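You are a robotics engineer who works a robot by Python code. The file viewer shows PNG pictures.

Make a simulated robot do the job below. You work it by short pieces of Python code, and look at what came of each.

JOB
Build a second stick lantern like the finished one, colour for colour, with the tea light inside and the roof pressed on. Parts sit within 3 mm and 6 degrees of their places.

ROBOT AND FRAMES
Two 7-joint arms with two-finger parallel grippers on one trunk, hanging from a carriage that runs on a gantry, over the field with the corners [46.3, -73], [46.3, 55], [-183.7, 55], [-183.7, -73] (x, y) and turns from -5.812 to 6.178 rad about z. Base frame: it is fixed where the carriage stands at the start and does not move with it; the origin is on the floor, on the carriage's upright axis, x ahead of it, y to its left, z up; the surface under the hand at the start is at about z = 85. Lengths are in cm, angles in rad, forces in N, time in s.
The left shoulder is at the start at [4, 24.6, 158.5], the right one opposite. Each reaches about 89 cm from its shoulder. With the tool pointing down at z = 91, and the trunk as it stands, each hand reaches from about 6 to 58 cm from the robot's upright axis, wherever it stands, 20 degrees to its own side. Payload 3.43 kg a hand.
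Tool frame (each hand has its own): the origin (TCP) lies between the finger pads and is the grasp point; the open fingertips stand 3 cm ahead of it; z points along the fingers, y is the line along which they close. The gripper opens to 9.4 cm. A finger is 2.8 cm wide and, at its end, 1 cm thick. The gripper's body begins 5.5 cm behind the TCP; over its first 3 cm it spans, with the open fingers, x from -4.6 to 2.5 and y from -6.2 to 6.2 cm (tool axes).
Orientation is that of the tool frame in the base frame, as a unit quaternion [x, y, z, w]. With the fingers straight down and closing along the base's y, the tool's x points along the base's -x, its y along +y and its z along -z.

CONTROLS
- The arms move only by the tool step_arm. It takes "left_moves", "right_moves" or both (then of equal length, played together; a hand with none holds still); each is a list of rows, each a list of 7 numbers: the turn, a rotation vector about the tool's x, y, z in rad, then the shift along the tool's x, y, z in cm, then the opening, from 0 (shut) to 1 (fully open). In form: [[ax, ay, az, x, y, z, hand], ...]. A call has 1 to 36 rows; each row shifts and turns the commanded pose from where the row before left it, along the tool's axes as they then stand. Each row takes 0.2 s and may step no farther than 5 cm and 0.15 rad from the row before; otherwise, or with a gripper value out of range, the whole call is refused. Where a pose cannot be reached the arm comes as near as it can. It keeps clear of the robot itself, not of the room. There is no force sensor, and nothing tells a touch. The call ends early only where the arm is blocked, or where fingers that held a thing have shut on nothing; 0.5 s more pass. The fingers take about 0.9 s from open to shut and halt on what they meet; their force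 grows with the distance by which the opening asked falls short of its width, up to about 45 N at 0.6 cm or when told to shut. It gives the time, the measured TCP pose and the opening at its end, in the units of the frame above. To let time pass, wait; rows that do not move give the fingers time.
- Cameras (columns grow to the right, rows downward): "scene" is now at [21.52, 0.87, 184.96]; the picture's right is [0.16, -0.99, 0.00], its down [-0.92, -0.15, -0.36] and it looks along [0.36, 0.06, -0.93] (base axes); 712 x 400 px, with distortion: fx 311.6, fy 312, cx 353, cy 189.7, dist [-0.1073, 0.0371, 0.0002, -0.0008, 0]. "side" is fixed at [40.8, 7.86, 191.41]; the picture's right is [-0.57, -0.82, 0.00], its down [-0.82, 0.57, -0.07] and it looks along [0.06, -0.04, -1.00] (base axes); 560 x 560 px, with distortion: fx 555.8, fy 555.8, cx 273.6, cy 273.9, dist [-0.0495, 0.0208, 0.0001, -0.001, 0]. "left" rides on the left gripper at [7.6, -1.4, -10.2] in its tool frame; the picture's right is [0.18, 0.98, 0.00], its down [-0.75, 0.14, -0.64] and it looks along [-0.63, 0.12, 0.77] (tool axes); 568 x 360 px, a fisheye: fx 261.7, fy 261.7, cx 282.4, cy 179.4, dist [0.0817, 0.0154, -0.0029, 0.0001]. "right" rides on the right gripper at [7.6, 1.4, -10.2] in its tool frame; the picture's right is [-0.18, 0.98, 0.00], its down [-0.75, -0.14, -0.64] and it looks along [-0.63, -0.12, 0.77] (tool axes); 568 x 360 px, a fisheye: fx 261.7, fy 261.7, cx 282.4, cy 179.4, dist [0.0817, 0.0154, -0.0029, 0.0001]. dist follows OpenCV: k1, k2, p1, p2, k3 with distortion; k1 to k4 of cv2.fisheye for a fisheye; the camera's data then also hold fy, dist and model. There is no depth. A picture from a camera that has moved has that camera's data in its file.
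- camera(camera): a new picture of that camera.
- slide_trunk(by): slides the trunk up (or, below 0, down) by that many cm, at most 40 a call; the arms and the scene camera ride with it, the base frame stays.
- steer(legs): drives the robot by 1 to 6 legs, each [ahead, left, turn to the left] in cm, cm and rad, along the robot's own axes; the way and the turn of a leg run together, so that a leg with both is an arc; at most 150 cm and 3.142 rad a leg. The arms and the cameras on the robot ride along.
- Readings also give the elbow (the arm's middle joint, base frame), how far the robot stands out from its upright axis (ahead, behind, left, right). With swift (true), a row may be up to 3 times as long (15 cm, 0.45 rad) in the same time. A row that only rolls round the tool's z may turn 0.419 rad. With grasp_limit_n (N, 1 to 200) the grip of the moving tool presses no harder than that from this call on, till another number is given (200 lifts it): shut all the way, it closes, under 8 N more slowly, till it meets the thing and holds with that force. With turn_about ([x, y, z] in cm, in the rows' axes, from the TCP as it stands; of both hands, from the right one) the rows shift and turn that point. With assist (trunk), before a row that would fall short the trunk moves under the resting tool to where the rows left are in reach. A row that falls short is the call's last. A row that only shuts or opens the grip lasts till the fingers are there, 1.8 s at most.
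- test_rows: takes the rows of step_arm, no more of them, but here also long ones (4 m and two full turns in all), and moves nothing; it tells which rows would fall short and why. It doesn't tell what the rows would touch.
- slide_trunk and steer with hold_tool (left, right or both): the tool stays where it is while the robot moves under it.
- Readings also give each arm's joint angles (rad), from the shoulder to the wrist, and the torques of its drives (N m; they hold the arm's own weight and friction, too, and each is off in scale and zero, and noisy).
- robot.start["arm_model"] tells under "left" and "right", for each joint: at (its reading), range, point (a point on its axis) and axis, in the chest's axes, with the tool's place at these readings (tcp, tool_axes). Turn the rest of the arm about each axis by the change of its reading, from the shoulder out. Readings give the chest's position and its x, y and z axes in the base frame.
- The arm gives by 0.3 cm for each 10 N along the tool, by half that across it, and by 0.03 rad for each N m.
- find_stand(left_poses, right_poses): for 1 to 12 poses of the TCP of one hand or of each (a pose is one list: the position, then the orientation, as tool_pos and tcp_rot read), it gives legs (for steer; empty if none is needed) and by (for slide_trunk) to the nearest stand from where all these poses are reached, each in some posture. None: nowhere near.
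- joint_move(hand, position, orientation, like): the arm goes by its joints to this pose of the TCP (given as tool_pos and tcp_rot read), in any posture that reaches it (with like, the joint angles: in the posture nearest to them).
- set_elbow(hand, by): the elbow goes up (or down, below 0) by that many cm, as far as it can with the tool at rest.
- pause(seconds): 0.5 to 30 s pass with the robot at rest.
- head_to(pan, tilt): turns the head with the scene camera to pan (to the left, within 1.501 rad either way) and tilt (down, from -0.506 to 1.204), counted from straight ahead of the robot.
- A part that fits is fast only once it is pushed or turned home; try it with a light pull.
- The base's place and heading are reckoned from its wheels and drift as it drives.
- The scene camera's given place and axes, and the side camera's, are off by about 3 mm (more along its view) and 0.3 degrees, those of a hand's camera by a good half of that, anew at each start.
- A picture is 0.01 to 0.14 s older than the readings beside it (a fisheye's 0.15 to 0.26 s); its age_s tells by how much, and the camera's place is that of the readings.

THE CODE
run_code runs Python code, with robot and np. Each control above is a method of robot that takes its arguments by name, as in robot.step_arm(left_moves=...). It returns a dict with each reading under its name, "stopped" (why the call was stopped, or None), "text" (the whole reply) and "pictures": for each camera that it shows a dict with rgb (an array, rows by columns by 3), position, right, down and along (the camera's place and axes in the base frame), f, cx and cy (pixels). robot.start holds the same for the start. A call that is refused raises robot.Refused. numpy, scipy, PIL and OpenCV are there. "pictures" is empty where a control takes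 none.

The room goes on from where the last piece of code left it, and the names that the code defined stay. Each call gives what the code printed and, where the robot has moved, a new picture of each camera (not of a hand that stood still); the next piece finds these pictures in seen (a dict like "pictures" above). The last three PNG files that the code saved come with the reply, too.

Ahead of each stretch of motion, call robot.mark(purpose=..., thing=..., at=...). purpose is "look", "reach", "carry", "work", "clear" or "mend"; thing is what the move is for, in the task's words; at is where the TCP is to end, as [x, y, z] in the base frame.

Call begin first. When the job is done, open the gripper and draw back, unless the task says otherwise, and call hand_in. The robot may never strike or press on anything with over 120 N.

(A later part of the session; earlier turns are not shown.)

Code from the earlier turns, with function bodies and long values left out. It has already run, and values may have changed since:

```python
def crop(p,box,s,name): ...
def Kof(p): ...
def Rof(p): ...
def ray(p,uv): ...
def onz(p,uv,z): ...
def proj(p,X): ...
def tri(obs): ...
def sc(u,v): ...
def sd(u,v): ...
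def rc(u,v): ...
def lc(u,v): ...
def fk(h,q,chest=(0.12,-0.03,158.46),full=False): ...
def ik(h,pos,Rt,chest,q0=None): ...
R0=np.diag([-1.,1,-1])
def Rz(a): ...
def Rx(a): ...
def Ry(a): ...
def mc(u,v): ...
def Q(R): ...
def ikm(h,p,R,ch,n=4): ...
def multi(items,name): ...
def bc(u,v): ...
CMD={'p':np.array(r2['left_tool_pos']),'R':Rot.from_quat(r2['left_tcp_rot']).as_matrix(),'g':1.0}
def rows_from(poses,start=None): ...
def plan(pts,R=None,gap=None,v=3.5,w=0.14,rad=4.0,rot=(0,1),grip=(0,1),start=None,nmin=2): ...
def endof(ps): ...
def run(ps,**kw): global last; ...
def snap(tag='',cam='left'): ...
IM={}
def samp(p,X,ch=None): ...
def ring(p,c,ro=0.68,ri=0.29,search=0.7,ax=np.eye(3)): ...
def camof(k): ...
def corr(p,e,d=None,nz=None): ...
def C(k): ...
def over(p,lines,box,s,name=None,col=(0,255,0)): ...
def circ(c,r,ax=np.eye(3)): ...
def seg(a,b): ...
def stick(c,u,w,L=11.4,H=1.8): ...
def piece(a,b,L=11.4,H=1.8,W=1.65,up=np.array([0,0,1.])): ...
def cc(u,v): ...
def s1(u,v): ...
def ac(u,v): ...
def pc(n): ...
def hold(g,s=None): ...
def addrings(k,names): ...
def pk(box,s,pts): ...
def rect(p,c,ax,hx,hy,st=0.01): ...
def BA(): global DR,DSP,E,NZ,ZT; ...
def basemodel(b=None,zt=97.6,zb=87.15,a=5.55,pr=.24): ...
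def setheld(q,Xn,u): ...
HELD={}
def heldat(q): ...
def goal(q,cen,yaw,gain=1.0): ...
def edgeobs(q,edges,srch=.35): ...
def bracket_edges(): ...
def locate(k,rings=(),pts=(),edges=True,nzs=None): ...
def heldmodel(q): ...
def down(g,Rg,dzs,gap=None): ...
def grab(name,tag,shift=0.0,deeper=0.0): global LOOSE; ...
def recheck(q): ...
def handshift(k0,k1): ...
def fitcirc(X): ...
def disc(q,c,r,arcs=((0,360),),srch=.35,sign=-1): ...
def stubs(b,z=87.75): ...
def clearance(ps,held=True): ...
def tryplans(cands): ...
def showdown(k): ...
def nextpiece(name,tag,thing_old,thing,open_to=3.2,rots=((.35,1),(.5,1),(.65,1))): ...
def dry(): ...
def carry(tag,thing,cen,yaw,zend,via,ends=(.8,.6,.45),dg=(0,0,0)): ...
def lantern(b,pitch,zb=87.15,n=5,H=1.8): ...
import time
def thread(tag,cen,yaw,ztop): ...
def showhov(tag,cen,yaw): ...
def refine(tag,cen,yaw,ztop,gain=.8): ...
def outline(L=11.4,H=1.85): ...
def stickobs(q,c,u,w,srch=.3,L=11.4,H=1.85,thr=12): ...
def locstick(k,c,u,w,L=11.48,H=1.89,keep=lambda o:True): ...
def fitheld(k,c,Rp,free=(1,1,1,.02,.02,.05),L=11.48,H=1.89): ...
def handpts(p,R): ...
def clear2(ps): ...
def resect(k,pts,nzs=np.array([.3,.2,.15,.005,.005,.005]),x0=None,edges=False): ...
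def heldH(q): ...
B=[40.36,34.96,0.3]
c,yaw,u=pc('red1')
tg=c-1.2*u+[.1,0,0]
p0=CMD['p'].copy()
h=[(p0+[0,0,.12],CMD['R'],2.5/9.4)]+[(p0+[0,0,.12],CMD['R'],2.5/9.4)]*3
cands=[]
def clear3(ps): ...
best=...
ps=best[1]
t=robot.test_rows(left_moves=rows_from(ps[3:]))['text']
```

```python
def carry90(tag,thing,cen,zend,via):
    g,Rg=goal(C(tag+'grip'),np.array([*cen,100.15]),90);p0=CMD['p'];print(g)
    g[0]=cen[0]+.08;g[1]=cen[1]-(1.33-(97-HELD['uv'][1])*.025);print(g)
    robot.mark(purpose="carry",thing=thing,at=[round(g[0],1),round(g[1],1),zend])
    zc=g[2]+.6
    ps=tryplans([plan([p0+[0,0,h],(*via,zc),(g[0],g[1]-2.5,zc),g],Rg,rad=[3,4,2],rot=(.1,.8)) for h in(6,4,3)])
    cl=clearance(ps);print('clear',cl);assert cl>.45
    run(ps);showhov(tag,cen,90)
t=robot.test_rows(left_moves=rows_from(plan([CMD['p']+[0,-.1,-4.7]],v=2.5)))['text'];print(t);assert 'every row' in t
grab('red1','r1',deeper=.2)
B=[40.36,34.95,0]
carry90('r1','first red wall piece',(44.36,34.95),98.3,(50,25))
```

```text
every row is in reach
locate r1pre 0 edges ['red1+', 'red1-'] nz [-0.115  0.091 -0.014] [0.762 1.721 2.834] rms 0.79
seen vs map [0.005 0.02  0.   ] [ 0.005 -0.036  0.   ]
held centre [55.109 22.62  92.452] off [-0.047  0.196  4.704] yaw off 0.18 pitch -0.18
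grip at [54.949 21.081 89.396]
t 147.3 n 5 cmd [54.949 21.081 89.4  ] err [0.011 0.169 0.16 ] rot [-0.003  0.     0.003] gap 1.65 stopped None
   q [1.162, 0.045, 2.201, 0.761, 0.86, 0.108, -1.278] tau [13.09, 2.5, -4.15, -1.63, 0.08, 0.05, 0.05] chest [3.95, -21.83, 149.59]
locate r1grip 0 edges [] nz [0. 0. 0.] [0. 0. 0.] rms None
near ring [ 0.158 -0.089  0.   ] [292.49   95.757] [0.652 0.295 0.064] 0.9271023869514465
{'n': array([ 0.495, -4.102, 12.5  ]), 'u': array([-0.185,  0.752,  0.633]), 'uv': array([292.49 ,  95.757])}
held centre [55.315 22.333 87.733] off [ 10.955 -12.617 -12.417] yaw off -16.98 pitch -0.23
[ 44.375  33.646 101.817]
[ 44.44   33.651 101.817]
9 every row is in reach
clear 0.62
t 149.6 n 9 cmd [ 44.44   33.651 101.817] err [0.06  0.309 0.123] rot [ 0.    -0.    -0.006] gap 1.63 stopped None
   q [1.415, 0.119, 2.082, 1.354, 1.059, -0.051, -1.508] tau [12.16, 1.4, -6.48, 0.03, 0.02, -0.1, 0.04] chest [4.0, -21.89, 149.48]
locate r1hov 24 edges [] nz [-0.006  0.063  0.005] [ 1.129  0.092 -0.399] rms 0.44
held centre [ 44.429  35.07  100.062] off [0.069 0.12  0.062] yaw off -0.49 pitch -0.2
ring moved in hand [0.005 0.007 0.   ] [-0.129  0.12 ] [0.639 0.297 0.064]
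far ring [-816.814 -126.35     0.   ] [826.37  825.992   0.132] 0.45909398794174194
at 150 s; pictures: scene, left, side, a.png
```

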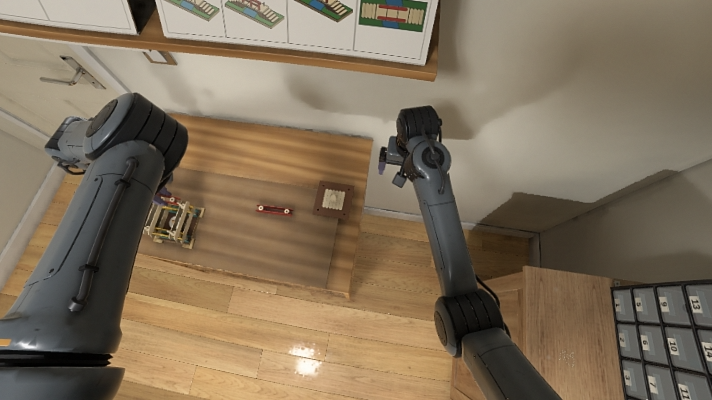

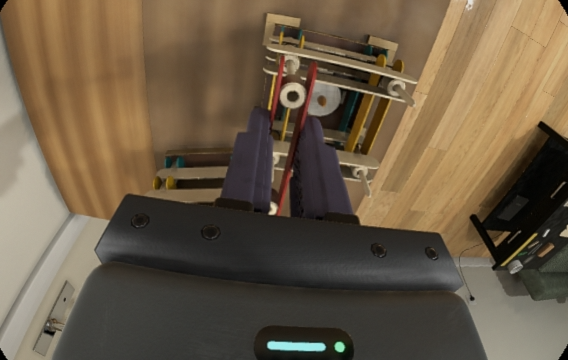

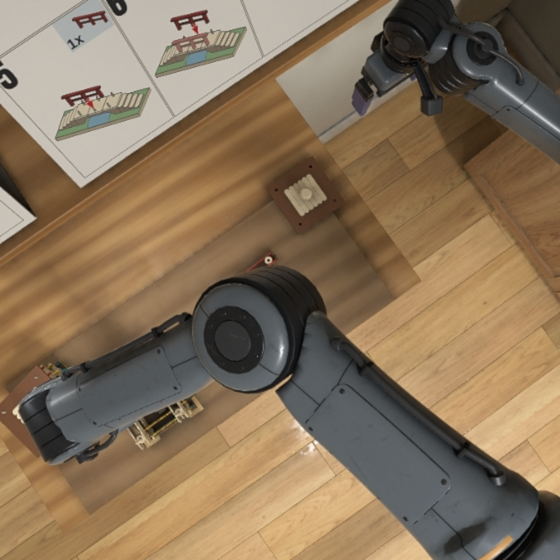

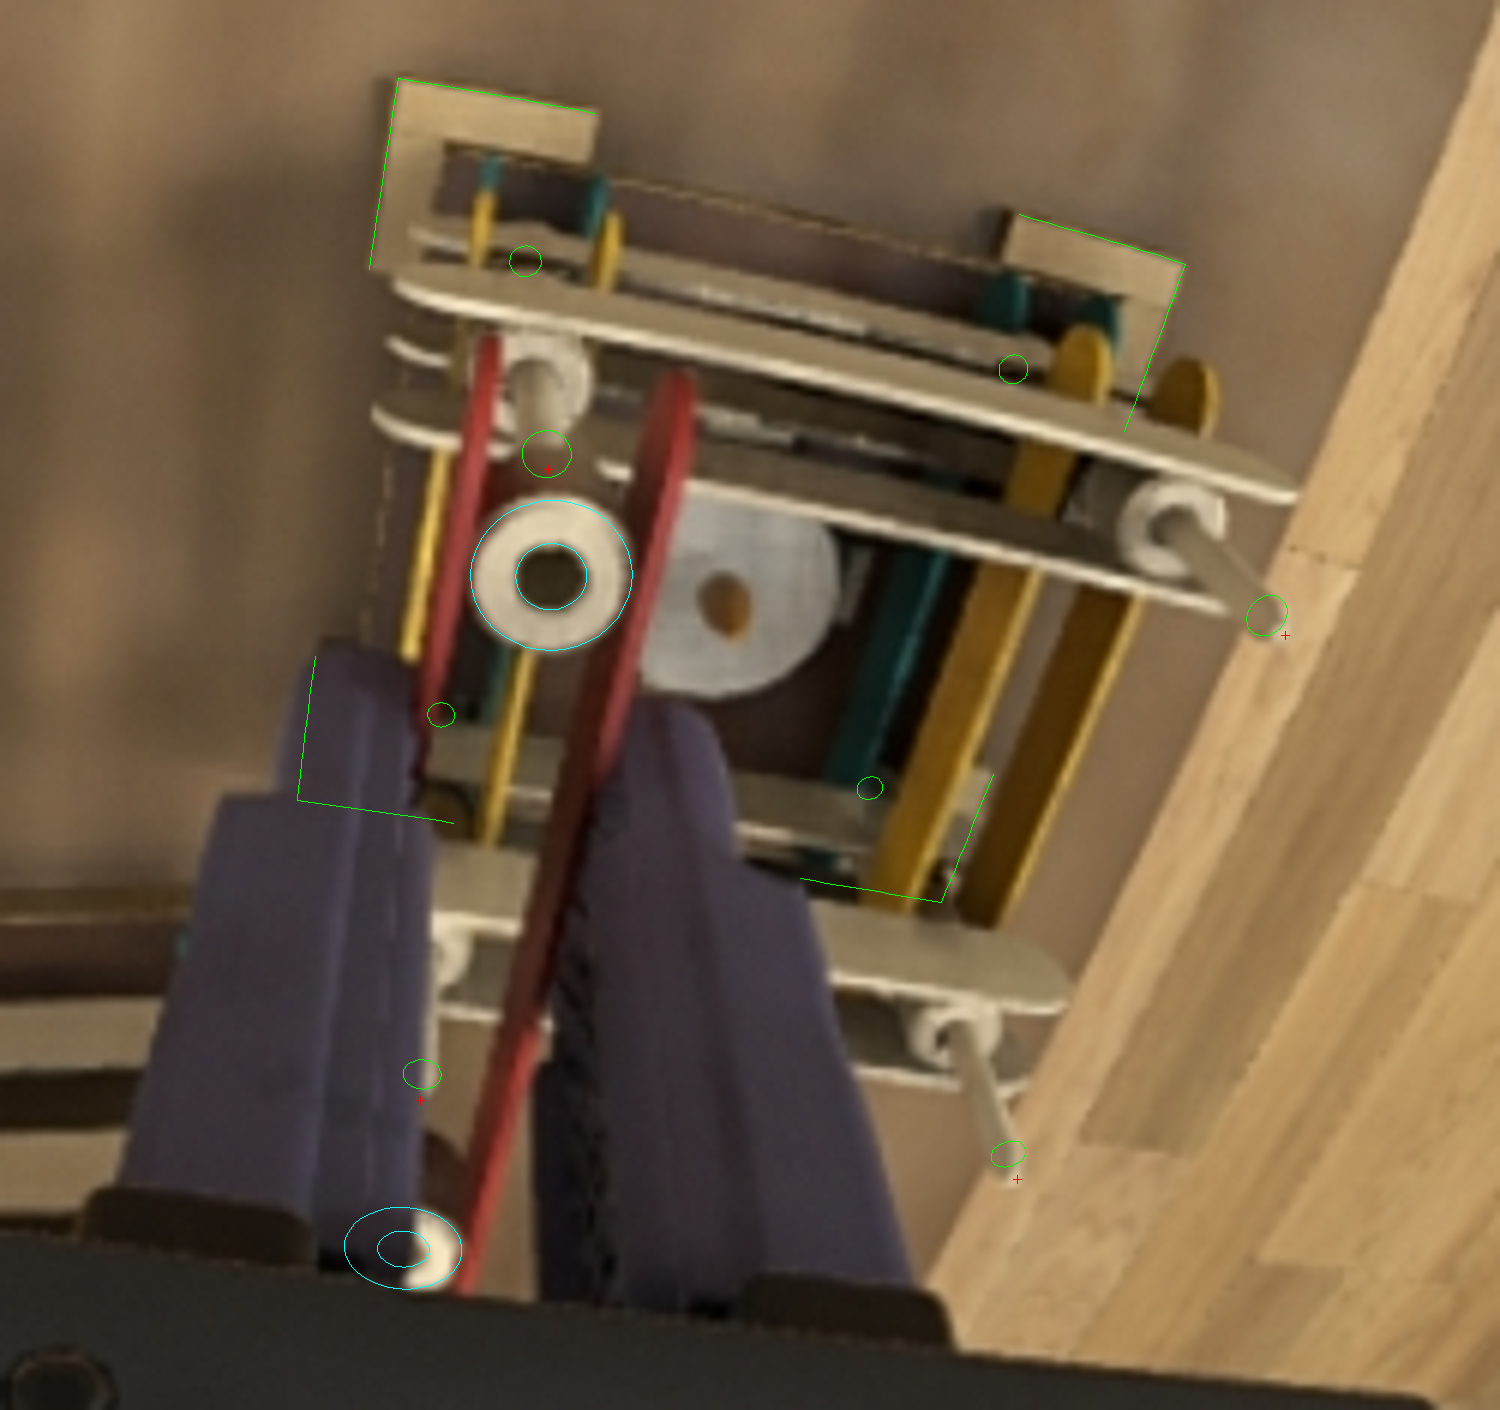

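```python
B=[40.39,34.95,0]
t=robot.test_rows(left_moves=rows_from(down(CMD['p'],CMD['R'],np.arange(.5,4.))))['text'];print(t);assert 'every row' in t
ok=thread('r1',(44.40,34.98),89.8,96.48);showdown('r1down' if ok else 'r1in')
```

```text
every row is in reach
held centre [ 44.429  35.07  100.062] off [0.029 0.09  0.   ] yaw off -0.29 pitch -0.2
t 151.4 n 7 cmd [44.418 33.561 99.555] err [-0.068  0.179  0.145] rot [-0.003 -0.003  0.   ] gap 1.63 stopped None
   q [1.372, 0.131, 2.11, 1.3, 1.03, -0.061, -1.47] tau [11.95, 2.33, -6.48, -0.12, -0.06, -0.18, -0.01] chest [4.0, -21.88, 149.48]
locate r1in 25 edges [] nz [-0.068  0.079  0.12 ] [2.316 2.771 0.368] rms 0.36
held centre [44.352 34.927 97.854] off [-0.048 -0.053  0.054] yaw off 0.36 pitch -0.16
shift in hand [(0, 0, 0.98), (0, 0, 1.0)]
t 152.3 n 2 cmd [44.418 33.561 98.235] err [0.142 0.129 0.195] rot [-0.003 -0.     0.   ] gap 1.63 stopped None
   q [1.347, 0.14, 2.126, 1.265, 1.011, -0.065, -1.449] tau [12.06, 1.36, -5.49, 0.02, 0.32, -0.16, 0.09] chest [4.0, -21.87, 149.48]
locate r1down 30 edges [] nz [-0.038  0.173 -0.035] [ 1.475 -0.093 -4.312] rms 0.62
held centre [44.441 34.885 96.504] off [ 0.041 -0.095  0.024] yaw off -0.03 pitch -0.09
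at 152 s; pictures: scene, left, side, a.png
```

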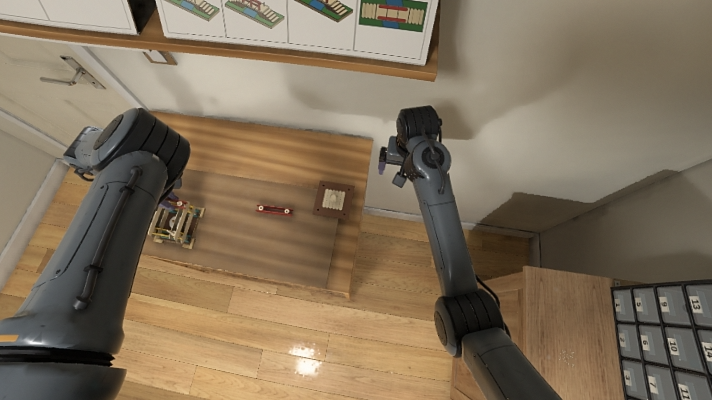

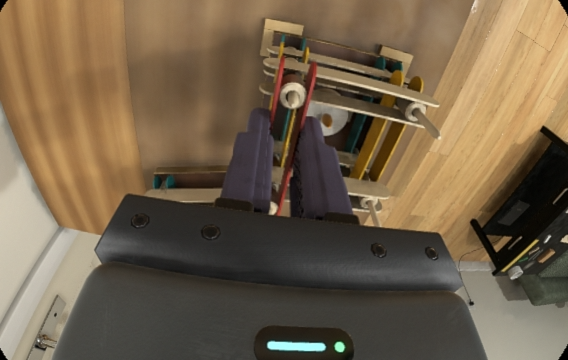

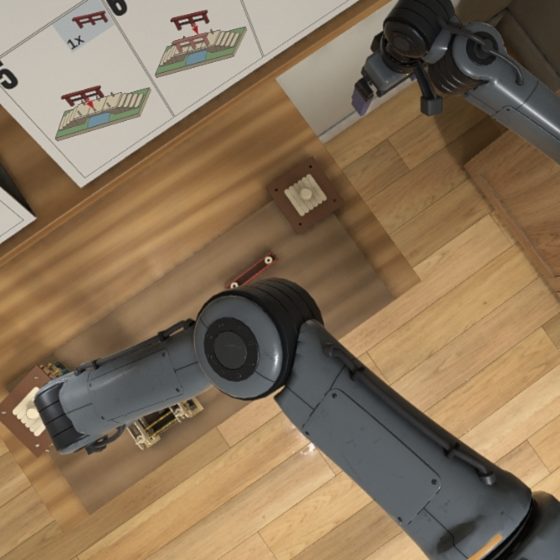

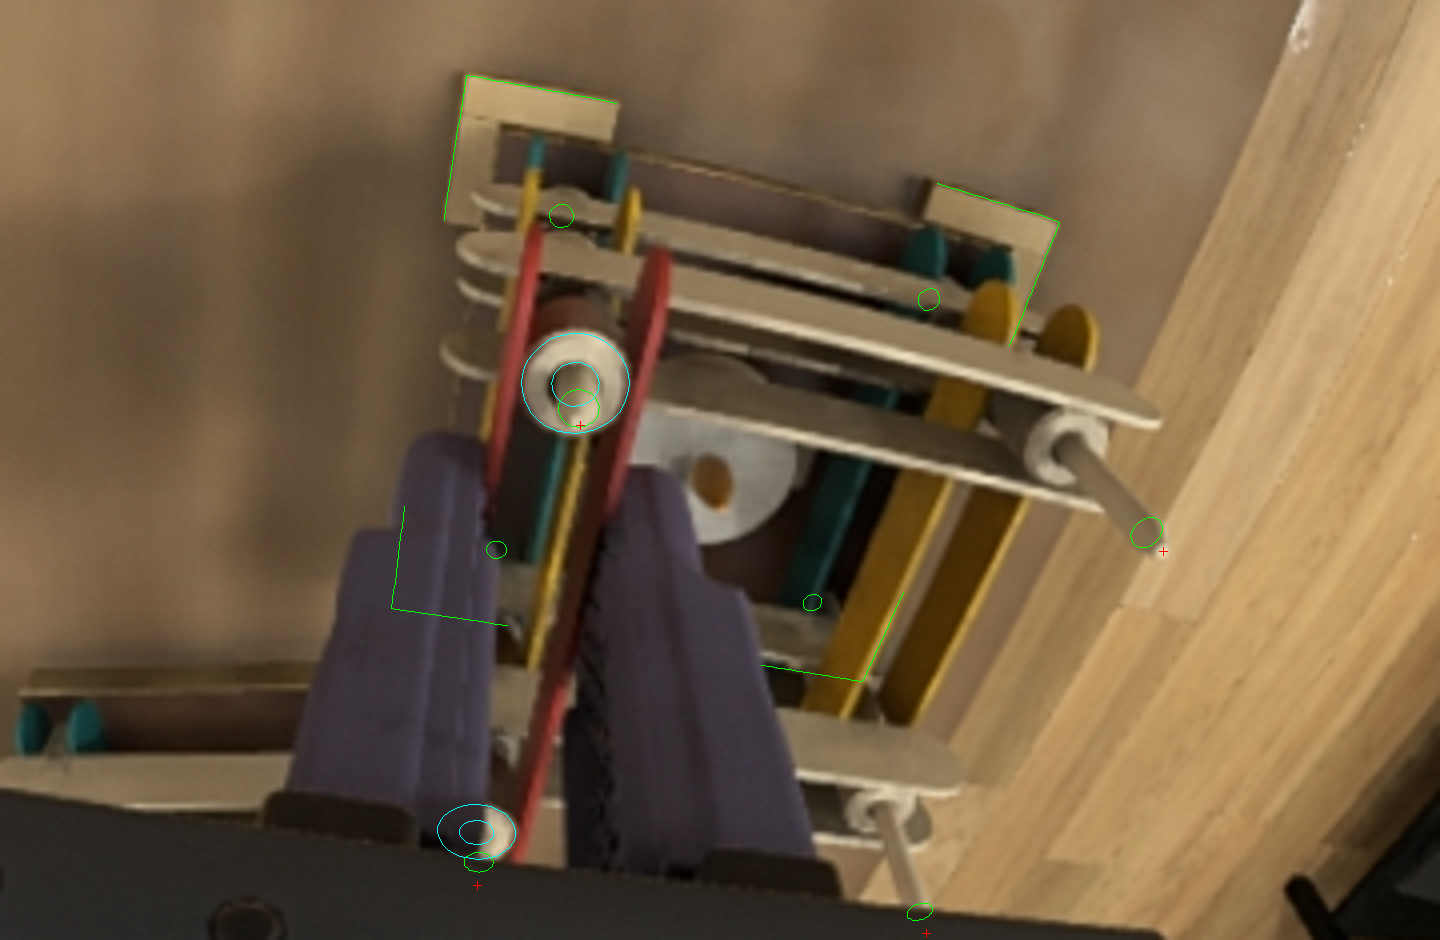

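```python
nextpiece('red2','r2','first red wall piece','second red wall piece')
multi([(IM['r1down'],(240,40,350,230),4),(IM['r2_prevrel'],(240,40,350,230),4),(IM['r2_prevtop'],(230,0,450,220),4)],'a.png')
```

```text
12 every row is in reach
clear 1.28
t 153.0 n 1 cmd [44.418 33.561 98.235] err [0.152 0.119 0.185] rot [-0.003 -0.     0.   ] gap 3.25 stopped None
   q [1.346, 0.14, 2.126, 1.265, 1.011, -0.065, -1.449] tau [11.65, 2.47, -6.24, -0.55, 0.1, -0.06, 0.04] chest [4.0, -21.88, 149.48]
t 154.0 n 2 cmd [ 44.682  32.169 101.911] err [-0.082  0.121  0.109] rot [-0.001 -0.001  0.   ] gap 3.25 stopped None
   q [1.428, 0.075, 2.091, 1.398, 1.047, -0.059, -1.496] tau [12.16, 1.1, -6.6, -0.33, 0.12, 0.1, 0.05] chest [4.03, -21.84, 149.53]
t 156.4 n 10 cmd [49.694  5.701 94.1  ] err [0.176 0.139 0.08 ] rot [0.001 0.001 0.003] gap 3.54 stopped None
   q [1.461, -0.387, 2.45, 1.452, 0.646, -0.003, -1.072] tau [12.77, -0.33, -4.52, -0.58, -0.02, -0.15, 0.03] chest [3.98, -21.89, 149.62]
elbow [39.58, -8.3, 143.65]
at 156 s; pictures: scene, left, side, a.png
```

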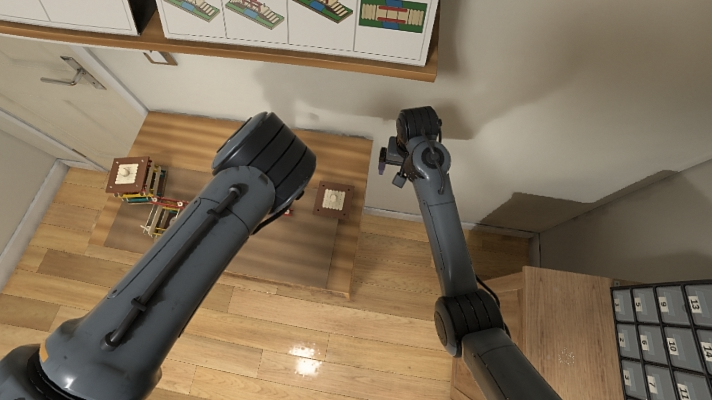

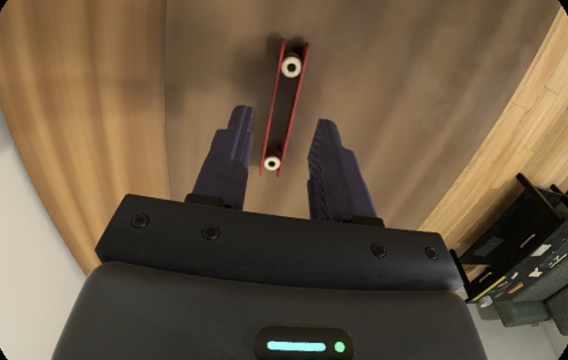

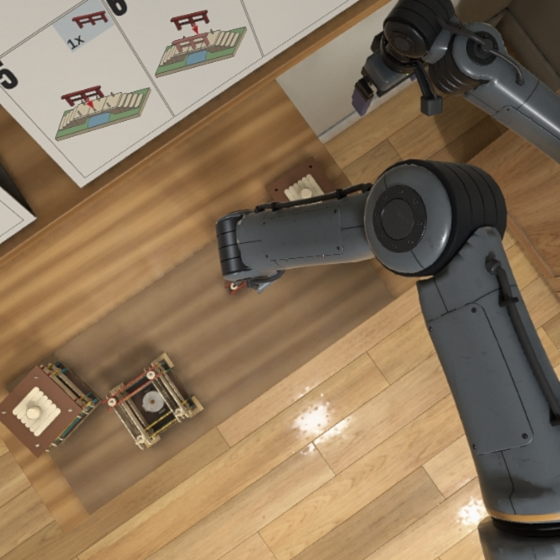

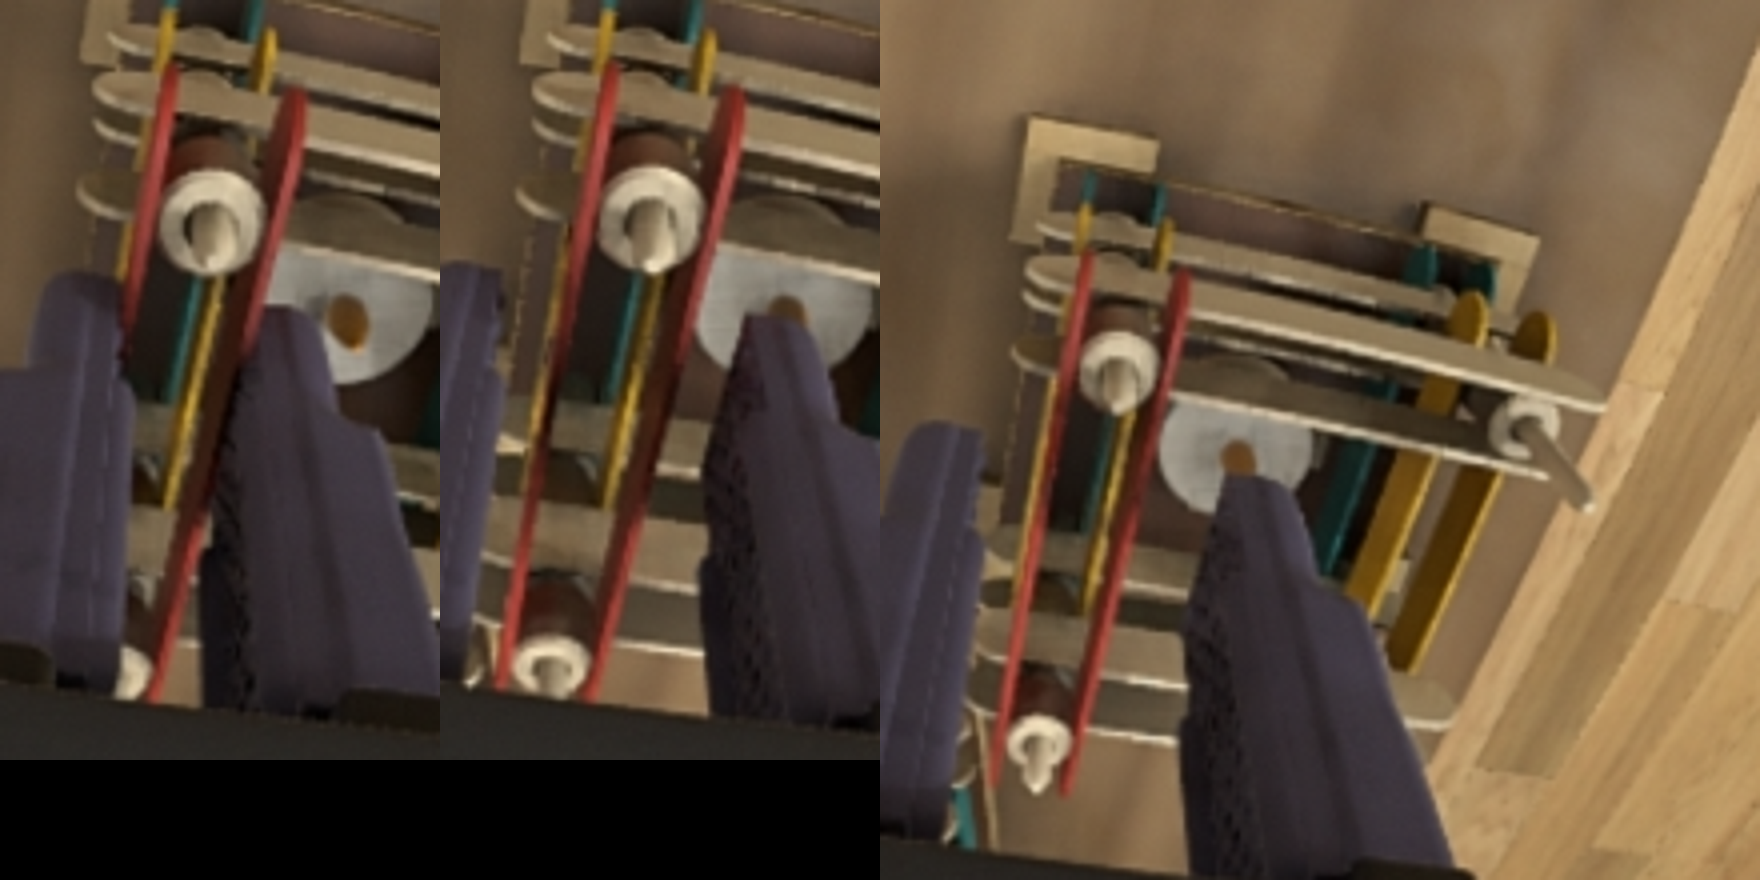

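```python
t=robot.test_rows(left_moves=rows_from(plan([CMD['p']+[0,-.1,-4.7]],v=2.5)))['text'];print(t);assert 'every row' in t
grab('red2','r2',deeper=.15)
carry90('r2','second red wall piece',(36.39,34.93),98.3,(41,21))
```

```text
every row is in reach
locate r2pre 0 edges ['red2+', 'red2-'] nz [-0.14   0.138  0.069] [ 2.651  2.07  -0.157] rms 1.24
seen vs map [ 0.012 -0.107  0.   ] [ 0.035 -0.     0.   ]
held centre [49.657  6.977 92.479] off [0.106 0.076 4.731] yaw off 0.05 pitch 0.15
grip at [49.586  5.626 89.369]
t 159.4 n 4 cmd [49.586  5.626 89.45 ] err [-0.026  0.114  0.25 ] rot [ 0.001  0.001 -0.   ] gap 1.63 stopped None
   q [1.353, -0.335, 2.47, 1.311, 0.585, 0.014, -1.051] tau [12.45, -0.28, -3.97, -0.94, 0.03, -0.04, 0.04] chest [4.02, -21.79, 149.34]
locate r2grip 0 edges [] nz [0. 0. 0.] [0. 0. 0.] rms None
near ring [ 0.108 -0.022  0.   ] [292.541  94.919] [0.658 0.293 0.065] 0.9148843288421631
{'n': array([ 0.5  , -4.161, 12.549]), 'u': array([-0.185,  0.752,  0.633]), 'uv': array([292.541,  94.919])}
held centre [49.668  6.878 87.755] off [ 13.278 -28.052 -12.395] yaw off 1.89 pitch 0.09
[ 36.267  33.681 101.845]
[ 36.47   33.652 101.845]
13 every row is in reach
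clear 0.65
t 162.4 n 13 cmd [ 36.47   33.652 101.845] err [0.12  0.528 0.175] rot [ 0.001  0.004 -0.001] gap 1.63 stopped None
   q [1.457, 0.152, 2.157, 1.602, 1.004, -0.127, -1.754] tau [10.79, 0.69, -6.93, 0.51, -0.16, -0.15, -0.06] chest [3.96, -21.98, 149.59]
locate r2hov 23 edges [] nz [-0.045 -0.081 -0.006] [-1.291  1.231  0.594] rms 0.39
held centre [ 36.436  35.132 100.06 ] off [0.046 0.202 0.06 ] yaw off -0.14 pitch -0.1
ring moved in hand [0.011 0.001 0.   ] [-0.215 -0.011] [0.65  0.291 0.068]
far ring [2.633 1.312 0.   ] [-1.344 -1.172  0.533] 0.46315428614616394
at 162 s; pictures: scene, left, side, a.png
```

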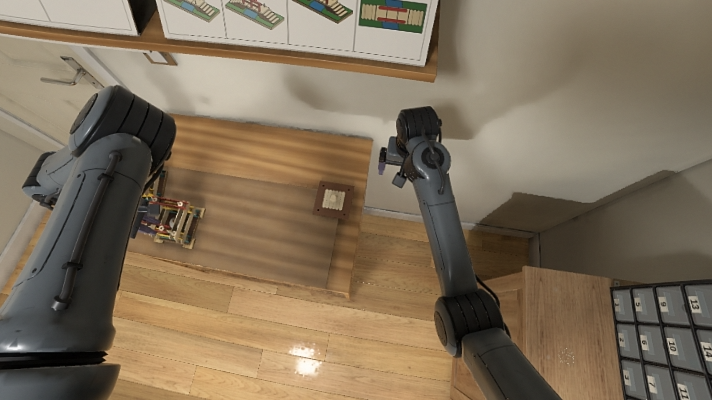

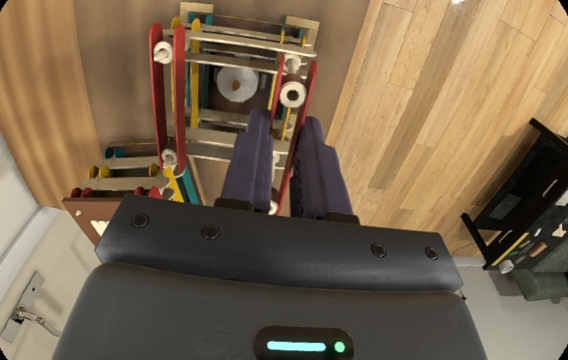

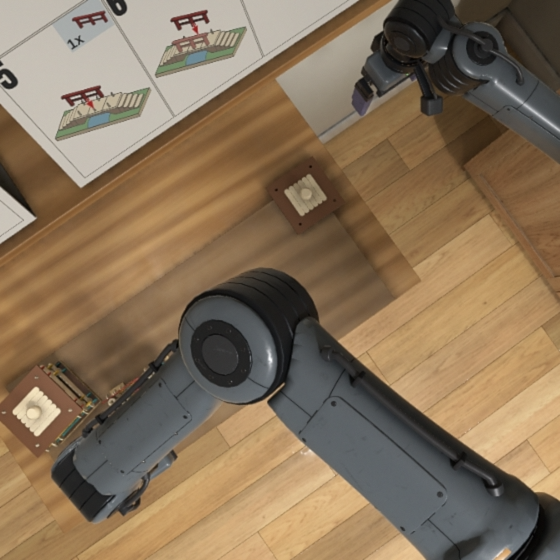

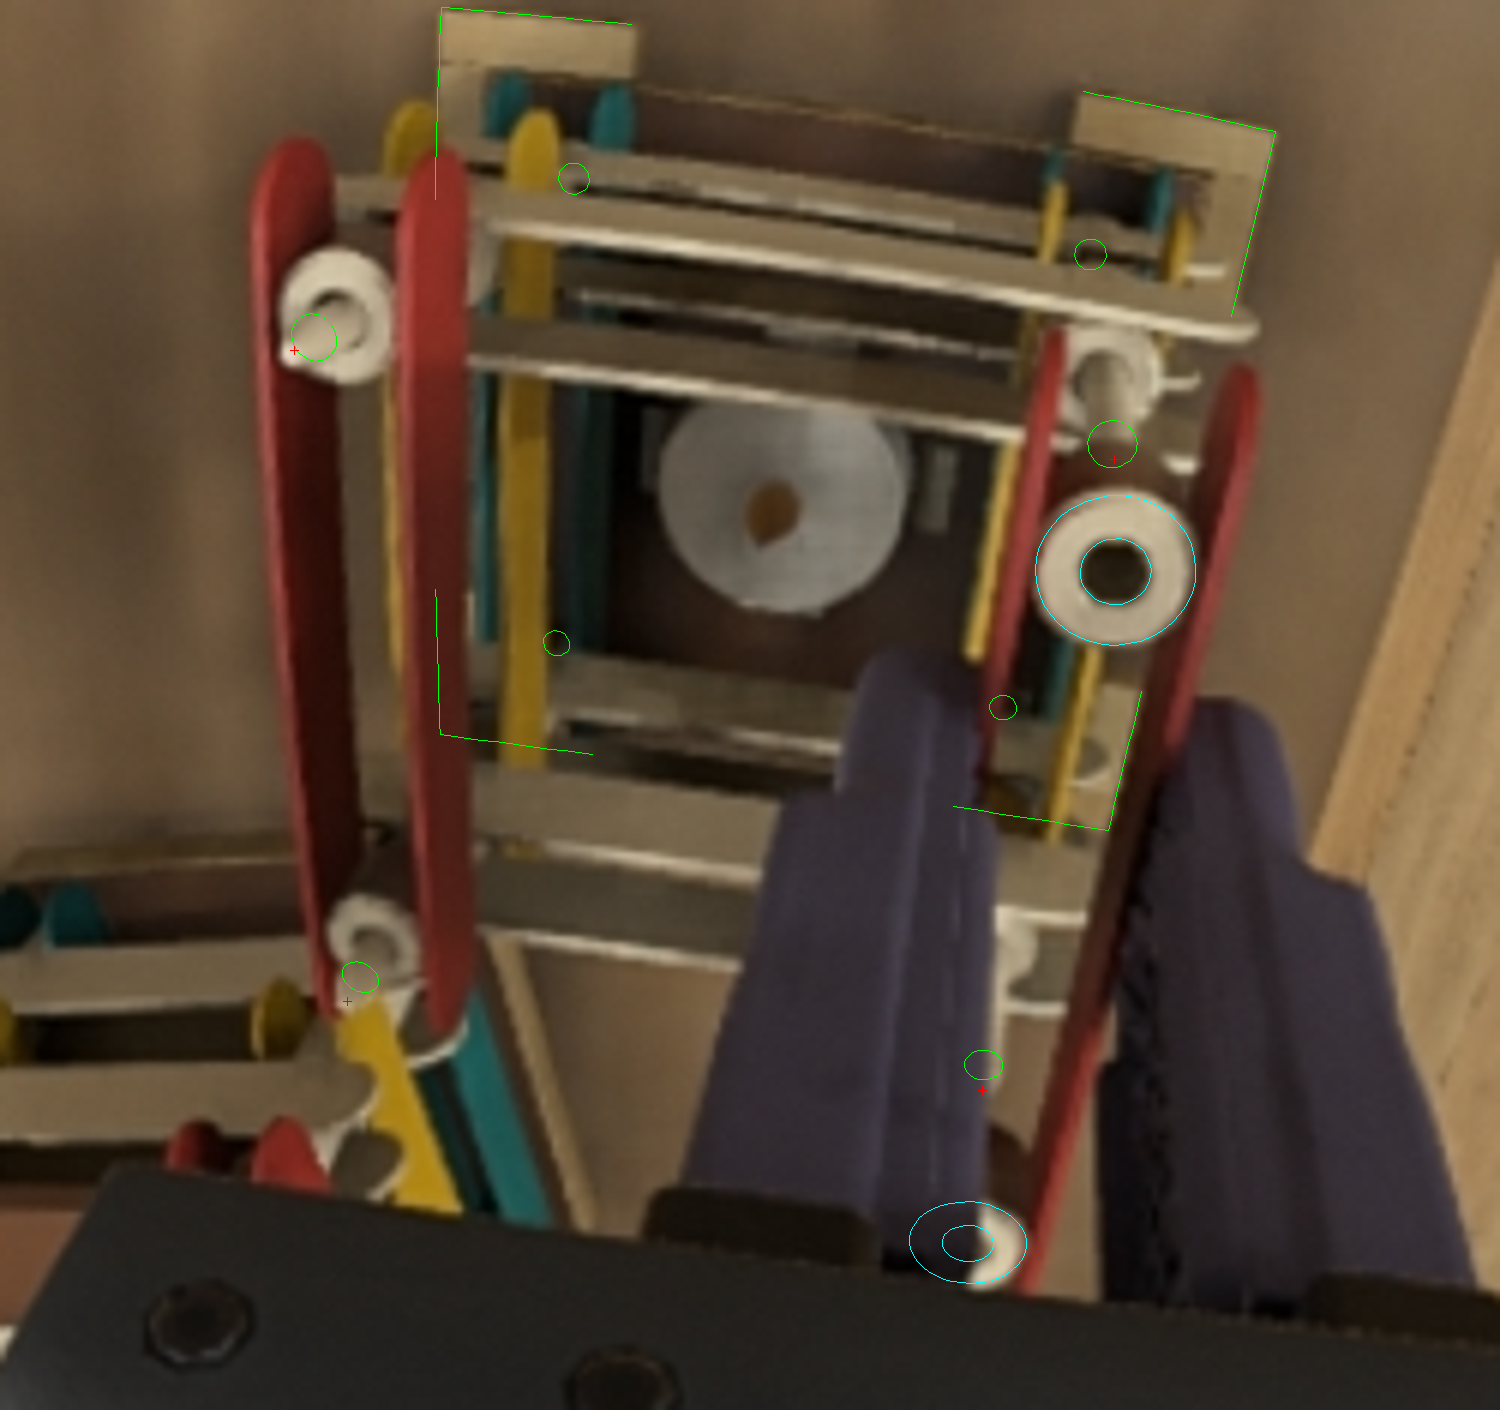

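```python
t=robot.test_rows(left_moves=rows_from(down(CMD['p'],CMD['R'],np.arange(.5,4.))))['text'];print(t);assert 'every row' in t
ok=thread('r2',(36.42,35.04),90,96.48);showdown('r2down' if ok else 'r2in')
```

```text
every row is in reach
held centre [ 36.436  35.132 100.06 ] off [0.016 0.092 0.   ] yaw off -0.14 pitch -0.1
t 164.1 n 7 cmd [36.457 33.56  99.586] err [-0.057  0.28   0.064] rot [ 0.001  0.004 -0.004] gap 1.63 stopped None
   q [1.414, 0.157, 2.189, 1.557, 0.974, -0.147, -1.721] tau [10.44, 1.84, -6.23, 0.38, -0.04, -0.11, -0.02] chest [3.96, -21.98, 149.59]
locate r2in 30 edges [] nz [-0.059  0.112  0.111] [3.738 1.216 5.964] rms 0.76
held centre [36.275 34.904 98.15 ] off [-0.145 -0.136  0.35 ] yaw off 0.15 pitch 0.25
shift in hand [(0, 0, 0.99), (0, 0, 1.0)]
t 165.0 n 2 cmd [36.457 33.56  98.266] err [-0.007  0.29   0.304] rot [ 0.001  0.001 -0.004] gap 1.63 stopped None
   q [1.386, 0.164, 2.206, 1.524, 0.956, -0.155, -1.7] tau [10.08, 2.27, -5.89, 0.27, -0.04, 0.13, 0.08] chest [3.96, -21.98, 149.59]
locate r2down 26 edges [] nz [-0.102  0.087 -0.06 ] [0.983 2.423 2.254] rms 0.3
held centre [36.321 34.89  96.545] off [-0.099 -0.15   0.065] yaw off -0.03 pitch 0.15
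at 165 s; pictures: scene, left, side, a.png
```

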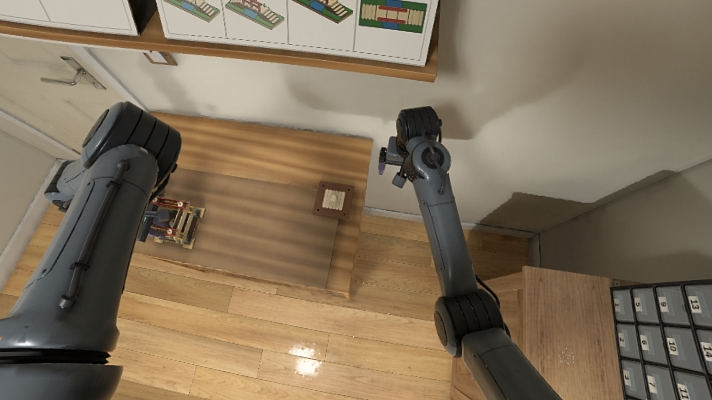

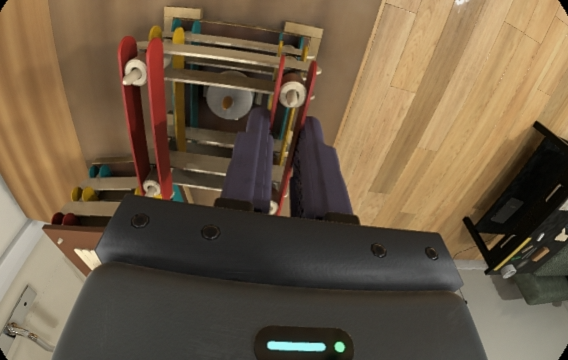

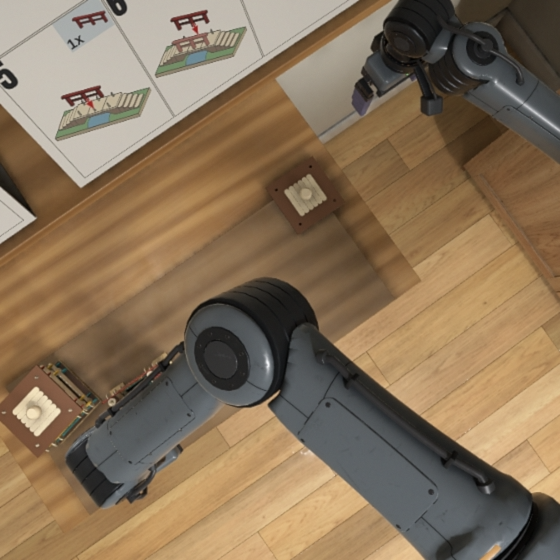

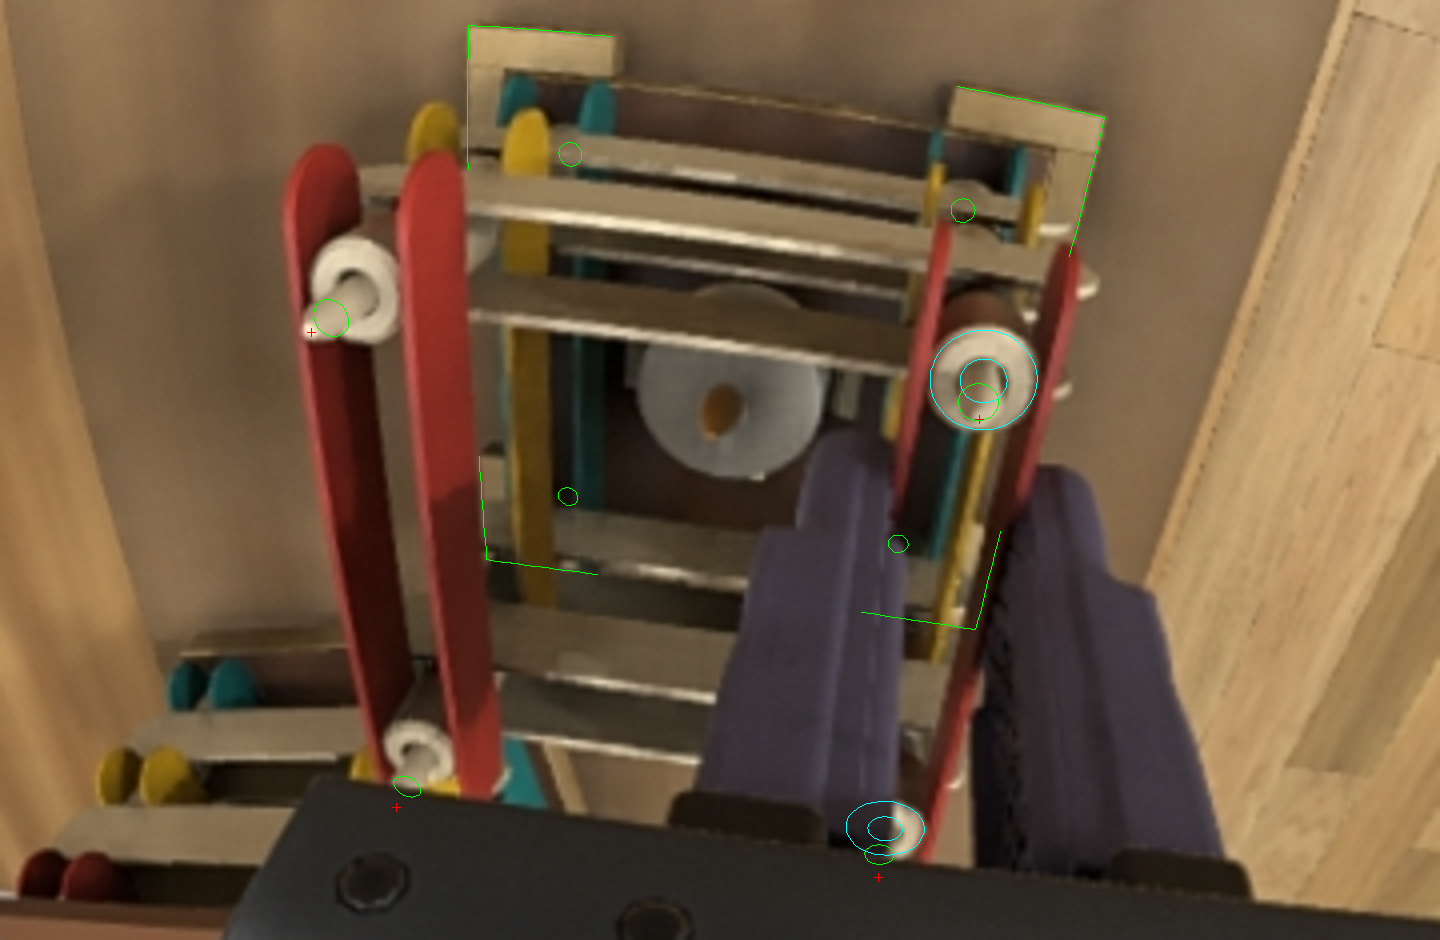

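```python
qs=C('side1');RHo=onz(qs,pk((255,145),5,[(1353-1075,108),(1181-1075,224),(1301-1075,396),(1473-1075,277)]),86.77);print(RHo,RHo.mean(0))
print(tri([(C('R0'),rc(393,67)),(C('L0'),lc(97,92)),(qs,pk((255,145),5,[(226,396)])[0]),(C('teapre'),pk((150,0),5,[(678,932)])[0])]))
tg=np.array([*RHo.mean(0)[:2],90.2]);p0=CMD['p'].copy();top=np.array([p0[0],p0[1],102.0]);h=hold(3.2)
for yw in(0,180,90):
  for mid in((39,26,101.8),(44,27,101.8),(50,27,101.8)):
    ps=plan([top,mid,tg+[0,0,9],tg+[0,0,5]],Rz(yw)@R0,gap=4.6,rad=[2,4,4],rot=(.2,.95),grip=(.3,.7),start=endof(h))
    print(yw,mid,len(ps),robot.test_rows(left_moves=rows_from(ps))['text'])
```

```text
[[ 59.888 -14.119  86.77 ]
 [ 59.975  -6.116  86.77 ]
 [ 51.928  -6.032  86.77 ]
 [ 51.902 -14.062  86.77 ]] [ 55.923 -10.082  86.77 ]
(array([51.961, -6.025, 86.636]), [array([-0.18, -0.17]), array([ 0.15, -0.15]), array([-0.17, -0.  ]), array([-0.26,  0.31])])
0 (39, 26, 101.8) 17 left hand would fall short: row 11, 12, 13, 14, 15 (row 11: joint 2, 3 at its end (1 is at the shoulder); short by 1.2 cm and 0.052 rad; another posture of the arm reaches the last pose; with assist the robot looks for a place from which the rows are in reach)
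0 (44, 27, 101.8) 18 left hand would fall short: row 13, 14, 15, 16 (row 13: joint 2, 3 at its end (1 is at the shoulder); short by 3.1 cm and 0.122 rad; another posture of the arm reaches the last pose; with assist the robot looks for a place from which the rows are in reach)
0 (50, 27, 101.8) 19 left hand would fall short: row 14, 15, 16, 17 (row 14: joint 2, 3 at its end (1 is at the shoulder); short by 0.9 cm and 0.035 rad; another posture of the arm reaches the last pose; with assist the robot looks for a place from which the rows are in reach)
180 (39, 26, 101.8) 17 left hand would fall short: row 11, 12, 13, 14, 15, 16 (row 11: joint 2, 3 at its end (1 is at the shoulder); short by 1.2 cm and 0.052 rad; another posture of the arm reaches the last pose; with assist the robot looks for a place from which the rows are in reach)
180 (44, 27, 101.8) 18 left hand would fall short: row 13, 14, 15, 16 (row 13: joint 2, 3 at its end (1 is at the shoulder); short by 3.1 cm and 0.122 rad; another posture of the arm reaches the last pose; with assist the robot looks for a place from which the rows are in reach)
180 (50, 27, 101.8) 19 left hand would fall short: row 14, 15, 16, 17 (row 14: joint 2, 3 at its end (1 is at the shoulder); short by 1.0 cm and 0.035 rad; another posture of the arm reaches the last pose; with assist the robot looks for a place from which the rows are in reach)
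90 (39, 26, 101.8) 17 left hand would fall short: row 11, 12, 13, 14, 15 (row 11: joint 2, 3 at its end (1 is at the shoulder); short by 1.2 cm and 0.0 rad; another posture of the arm reaches the last pose; with assist the robot looks for a place from which the rows are in reach)
90 (44, 27, 101.8) 18 left hand would fall short: row 13, 14, 15, 16 (row 13: joint 2, 3 at its end (1 is at the shoulder); short by 3.1 cm and 0.0 rad; another posture of the arm reaches the last pose; with assist the robot looks for a place from which the rows are in reach)
90 (50, 27, 101.8) 19 left hand would fall short: row 14, 15, 16, 17 (row 14: joint 2, 3 at its end (1 is at the shoulder); short by 1.0 cm and 0.0 rad; another posture of the arm reaches the last pose; with assist the robot looks for a place from which the rows are in reach)
at 165 s; pictures: scene, side
```

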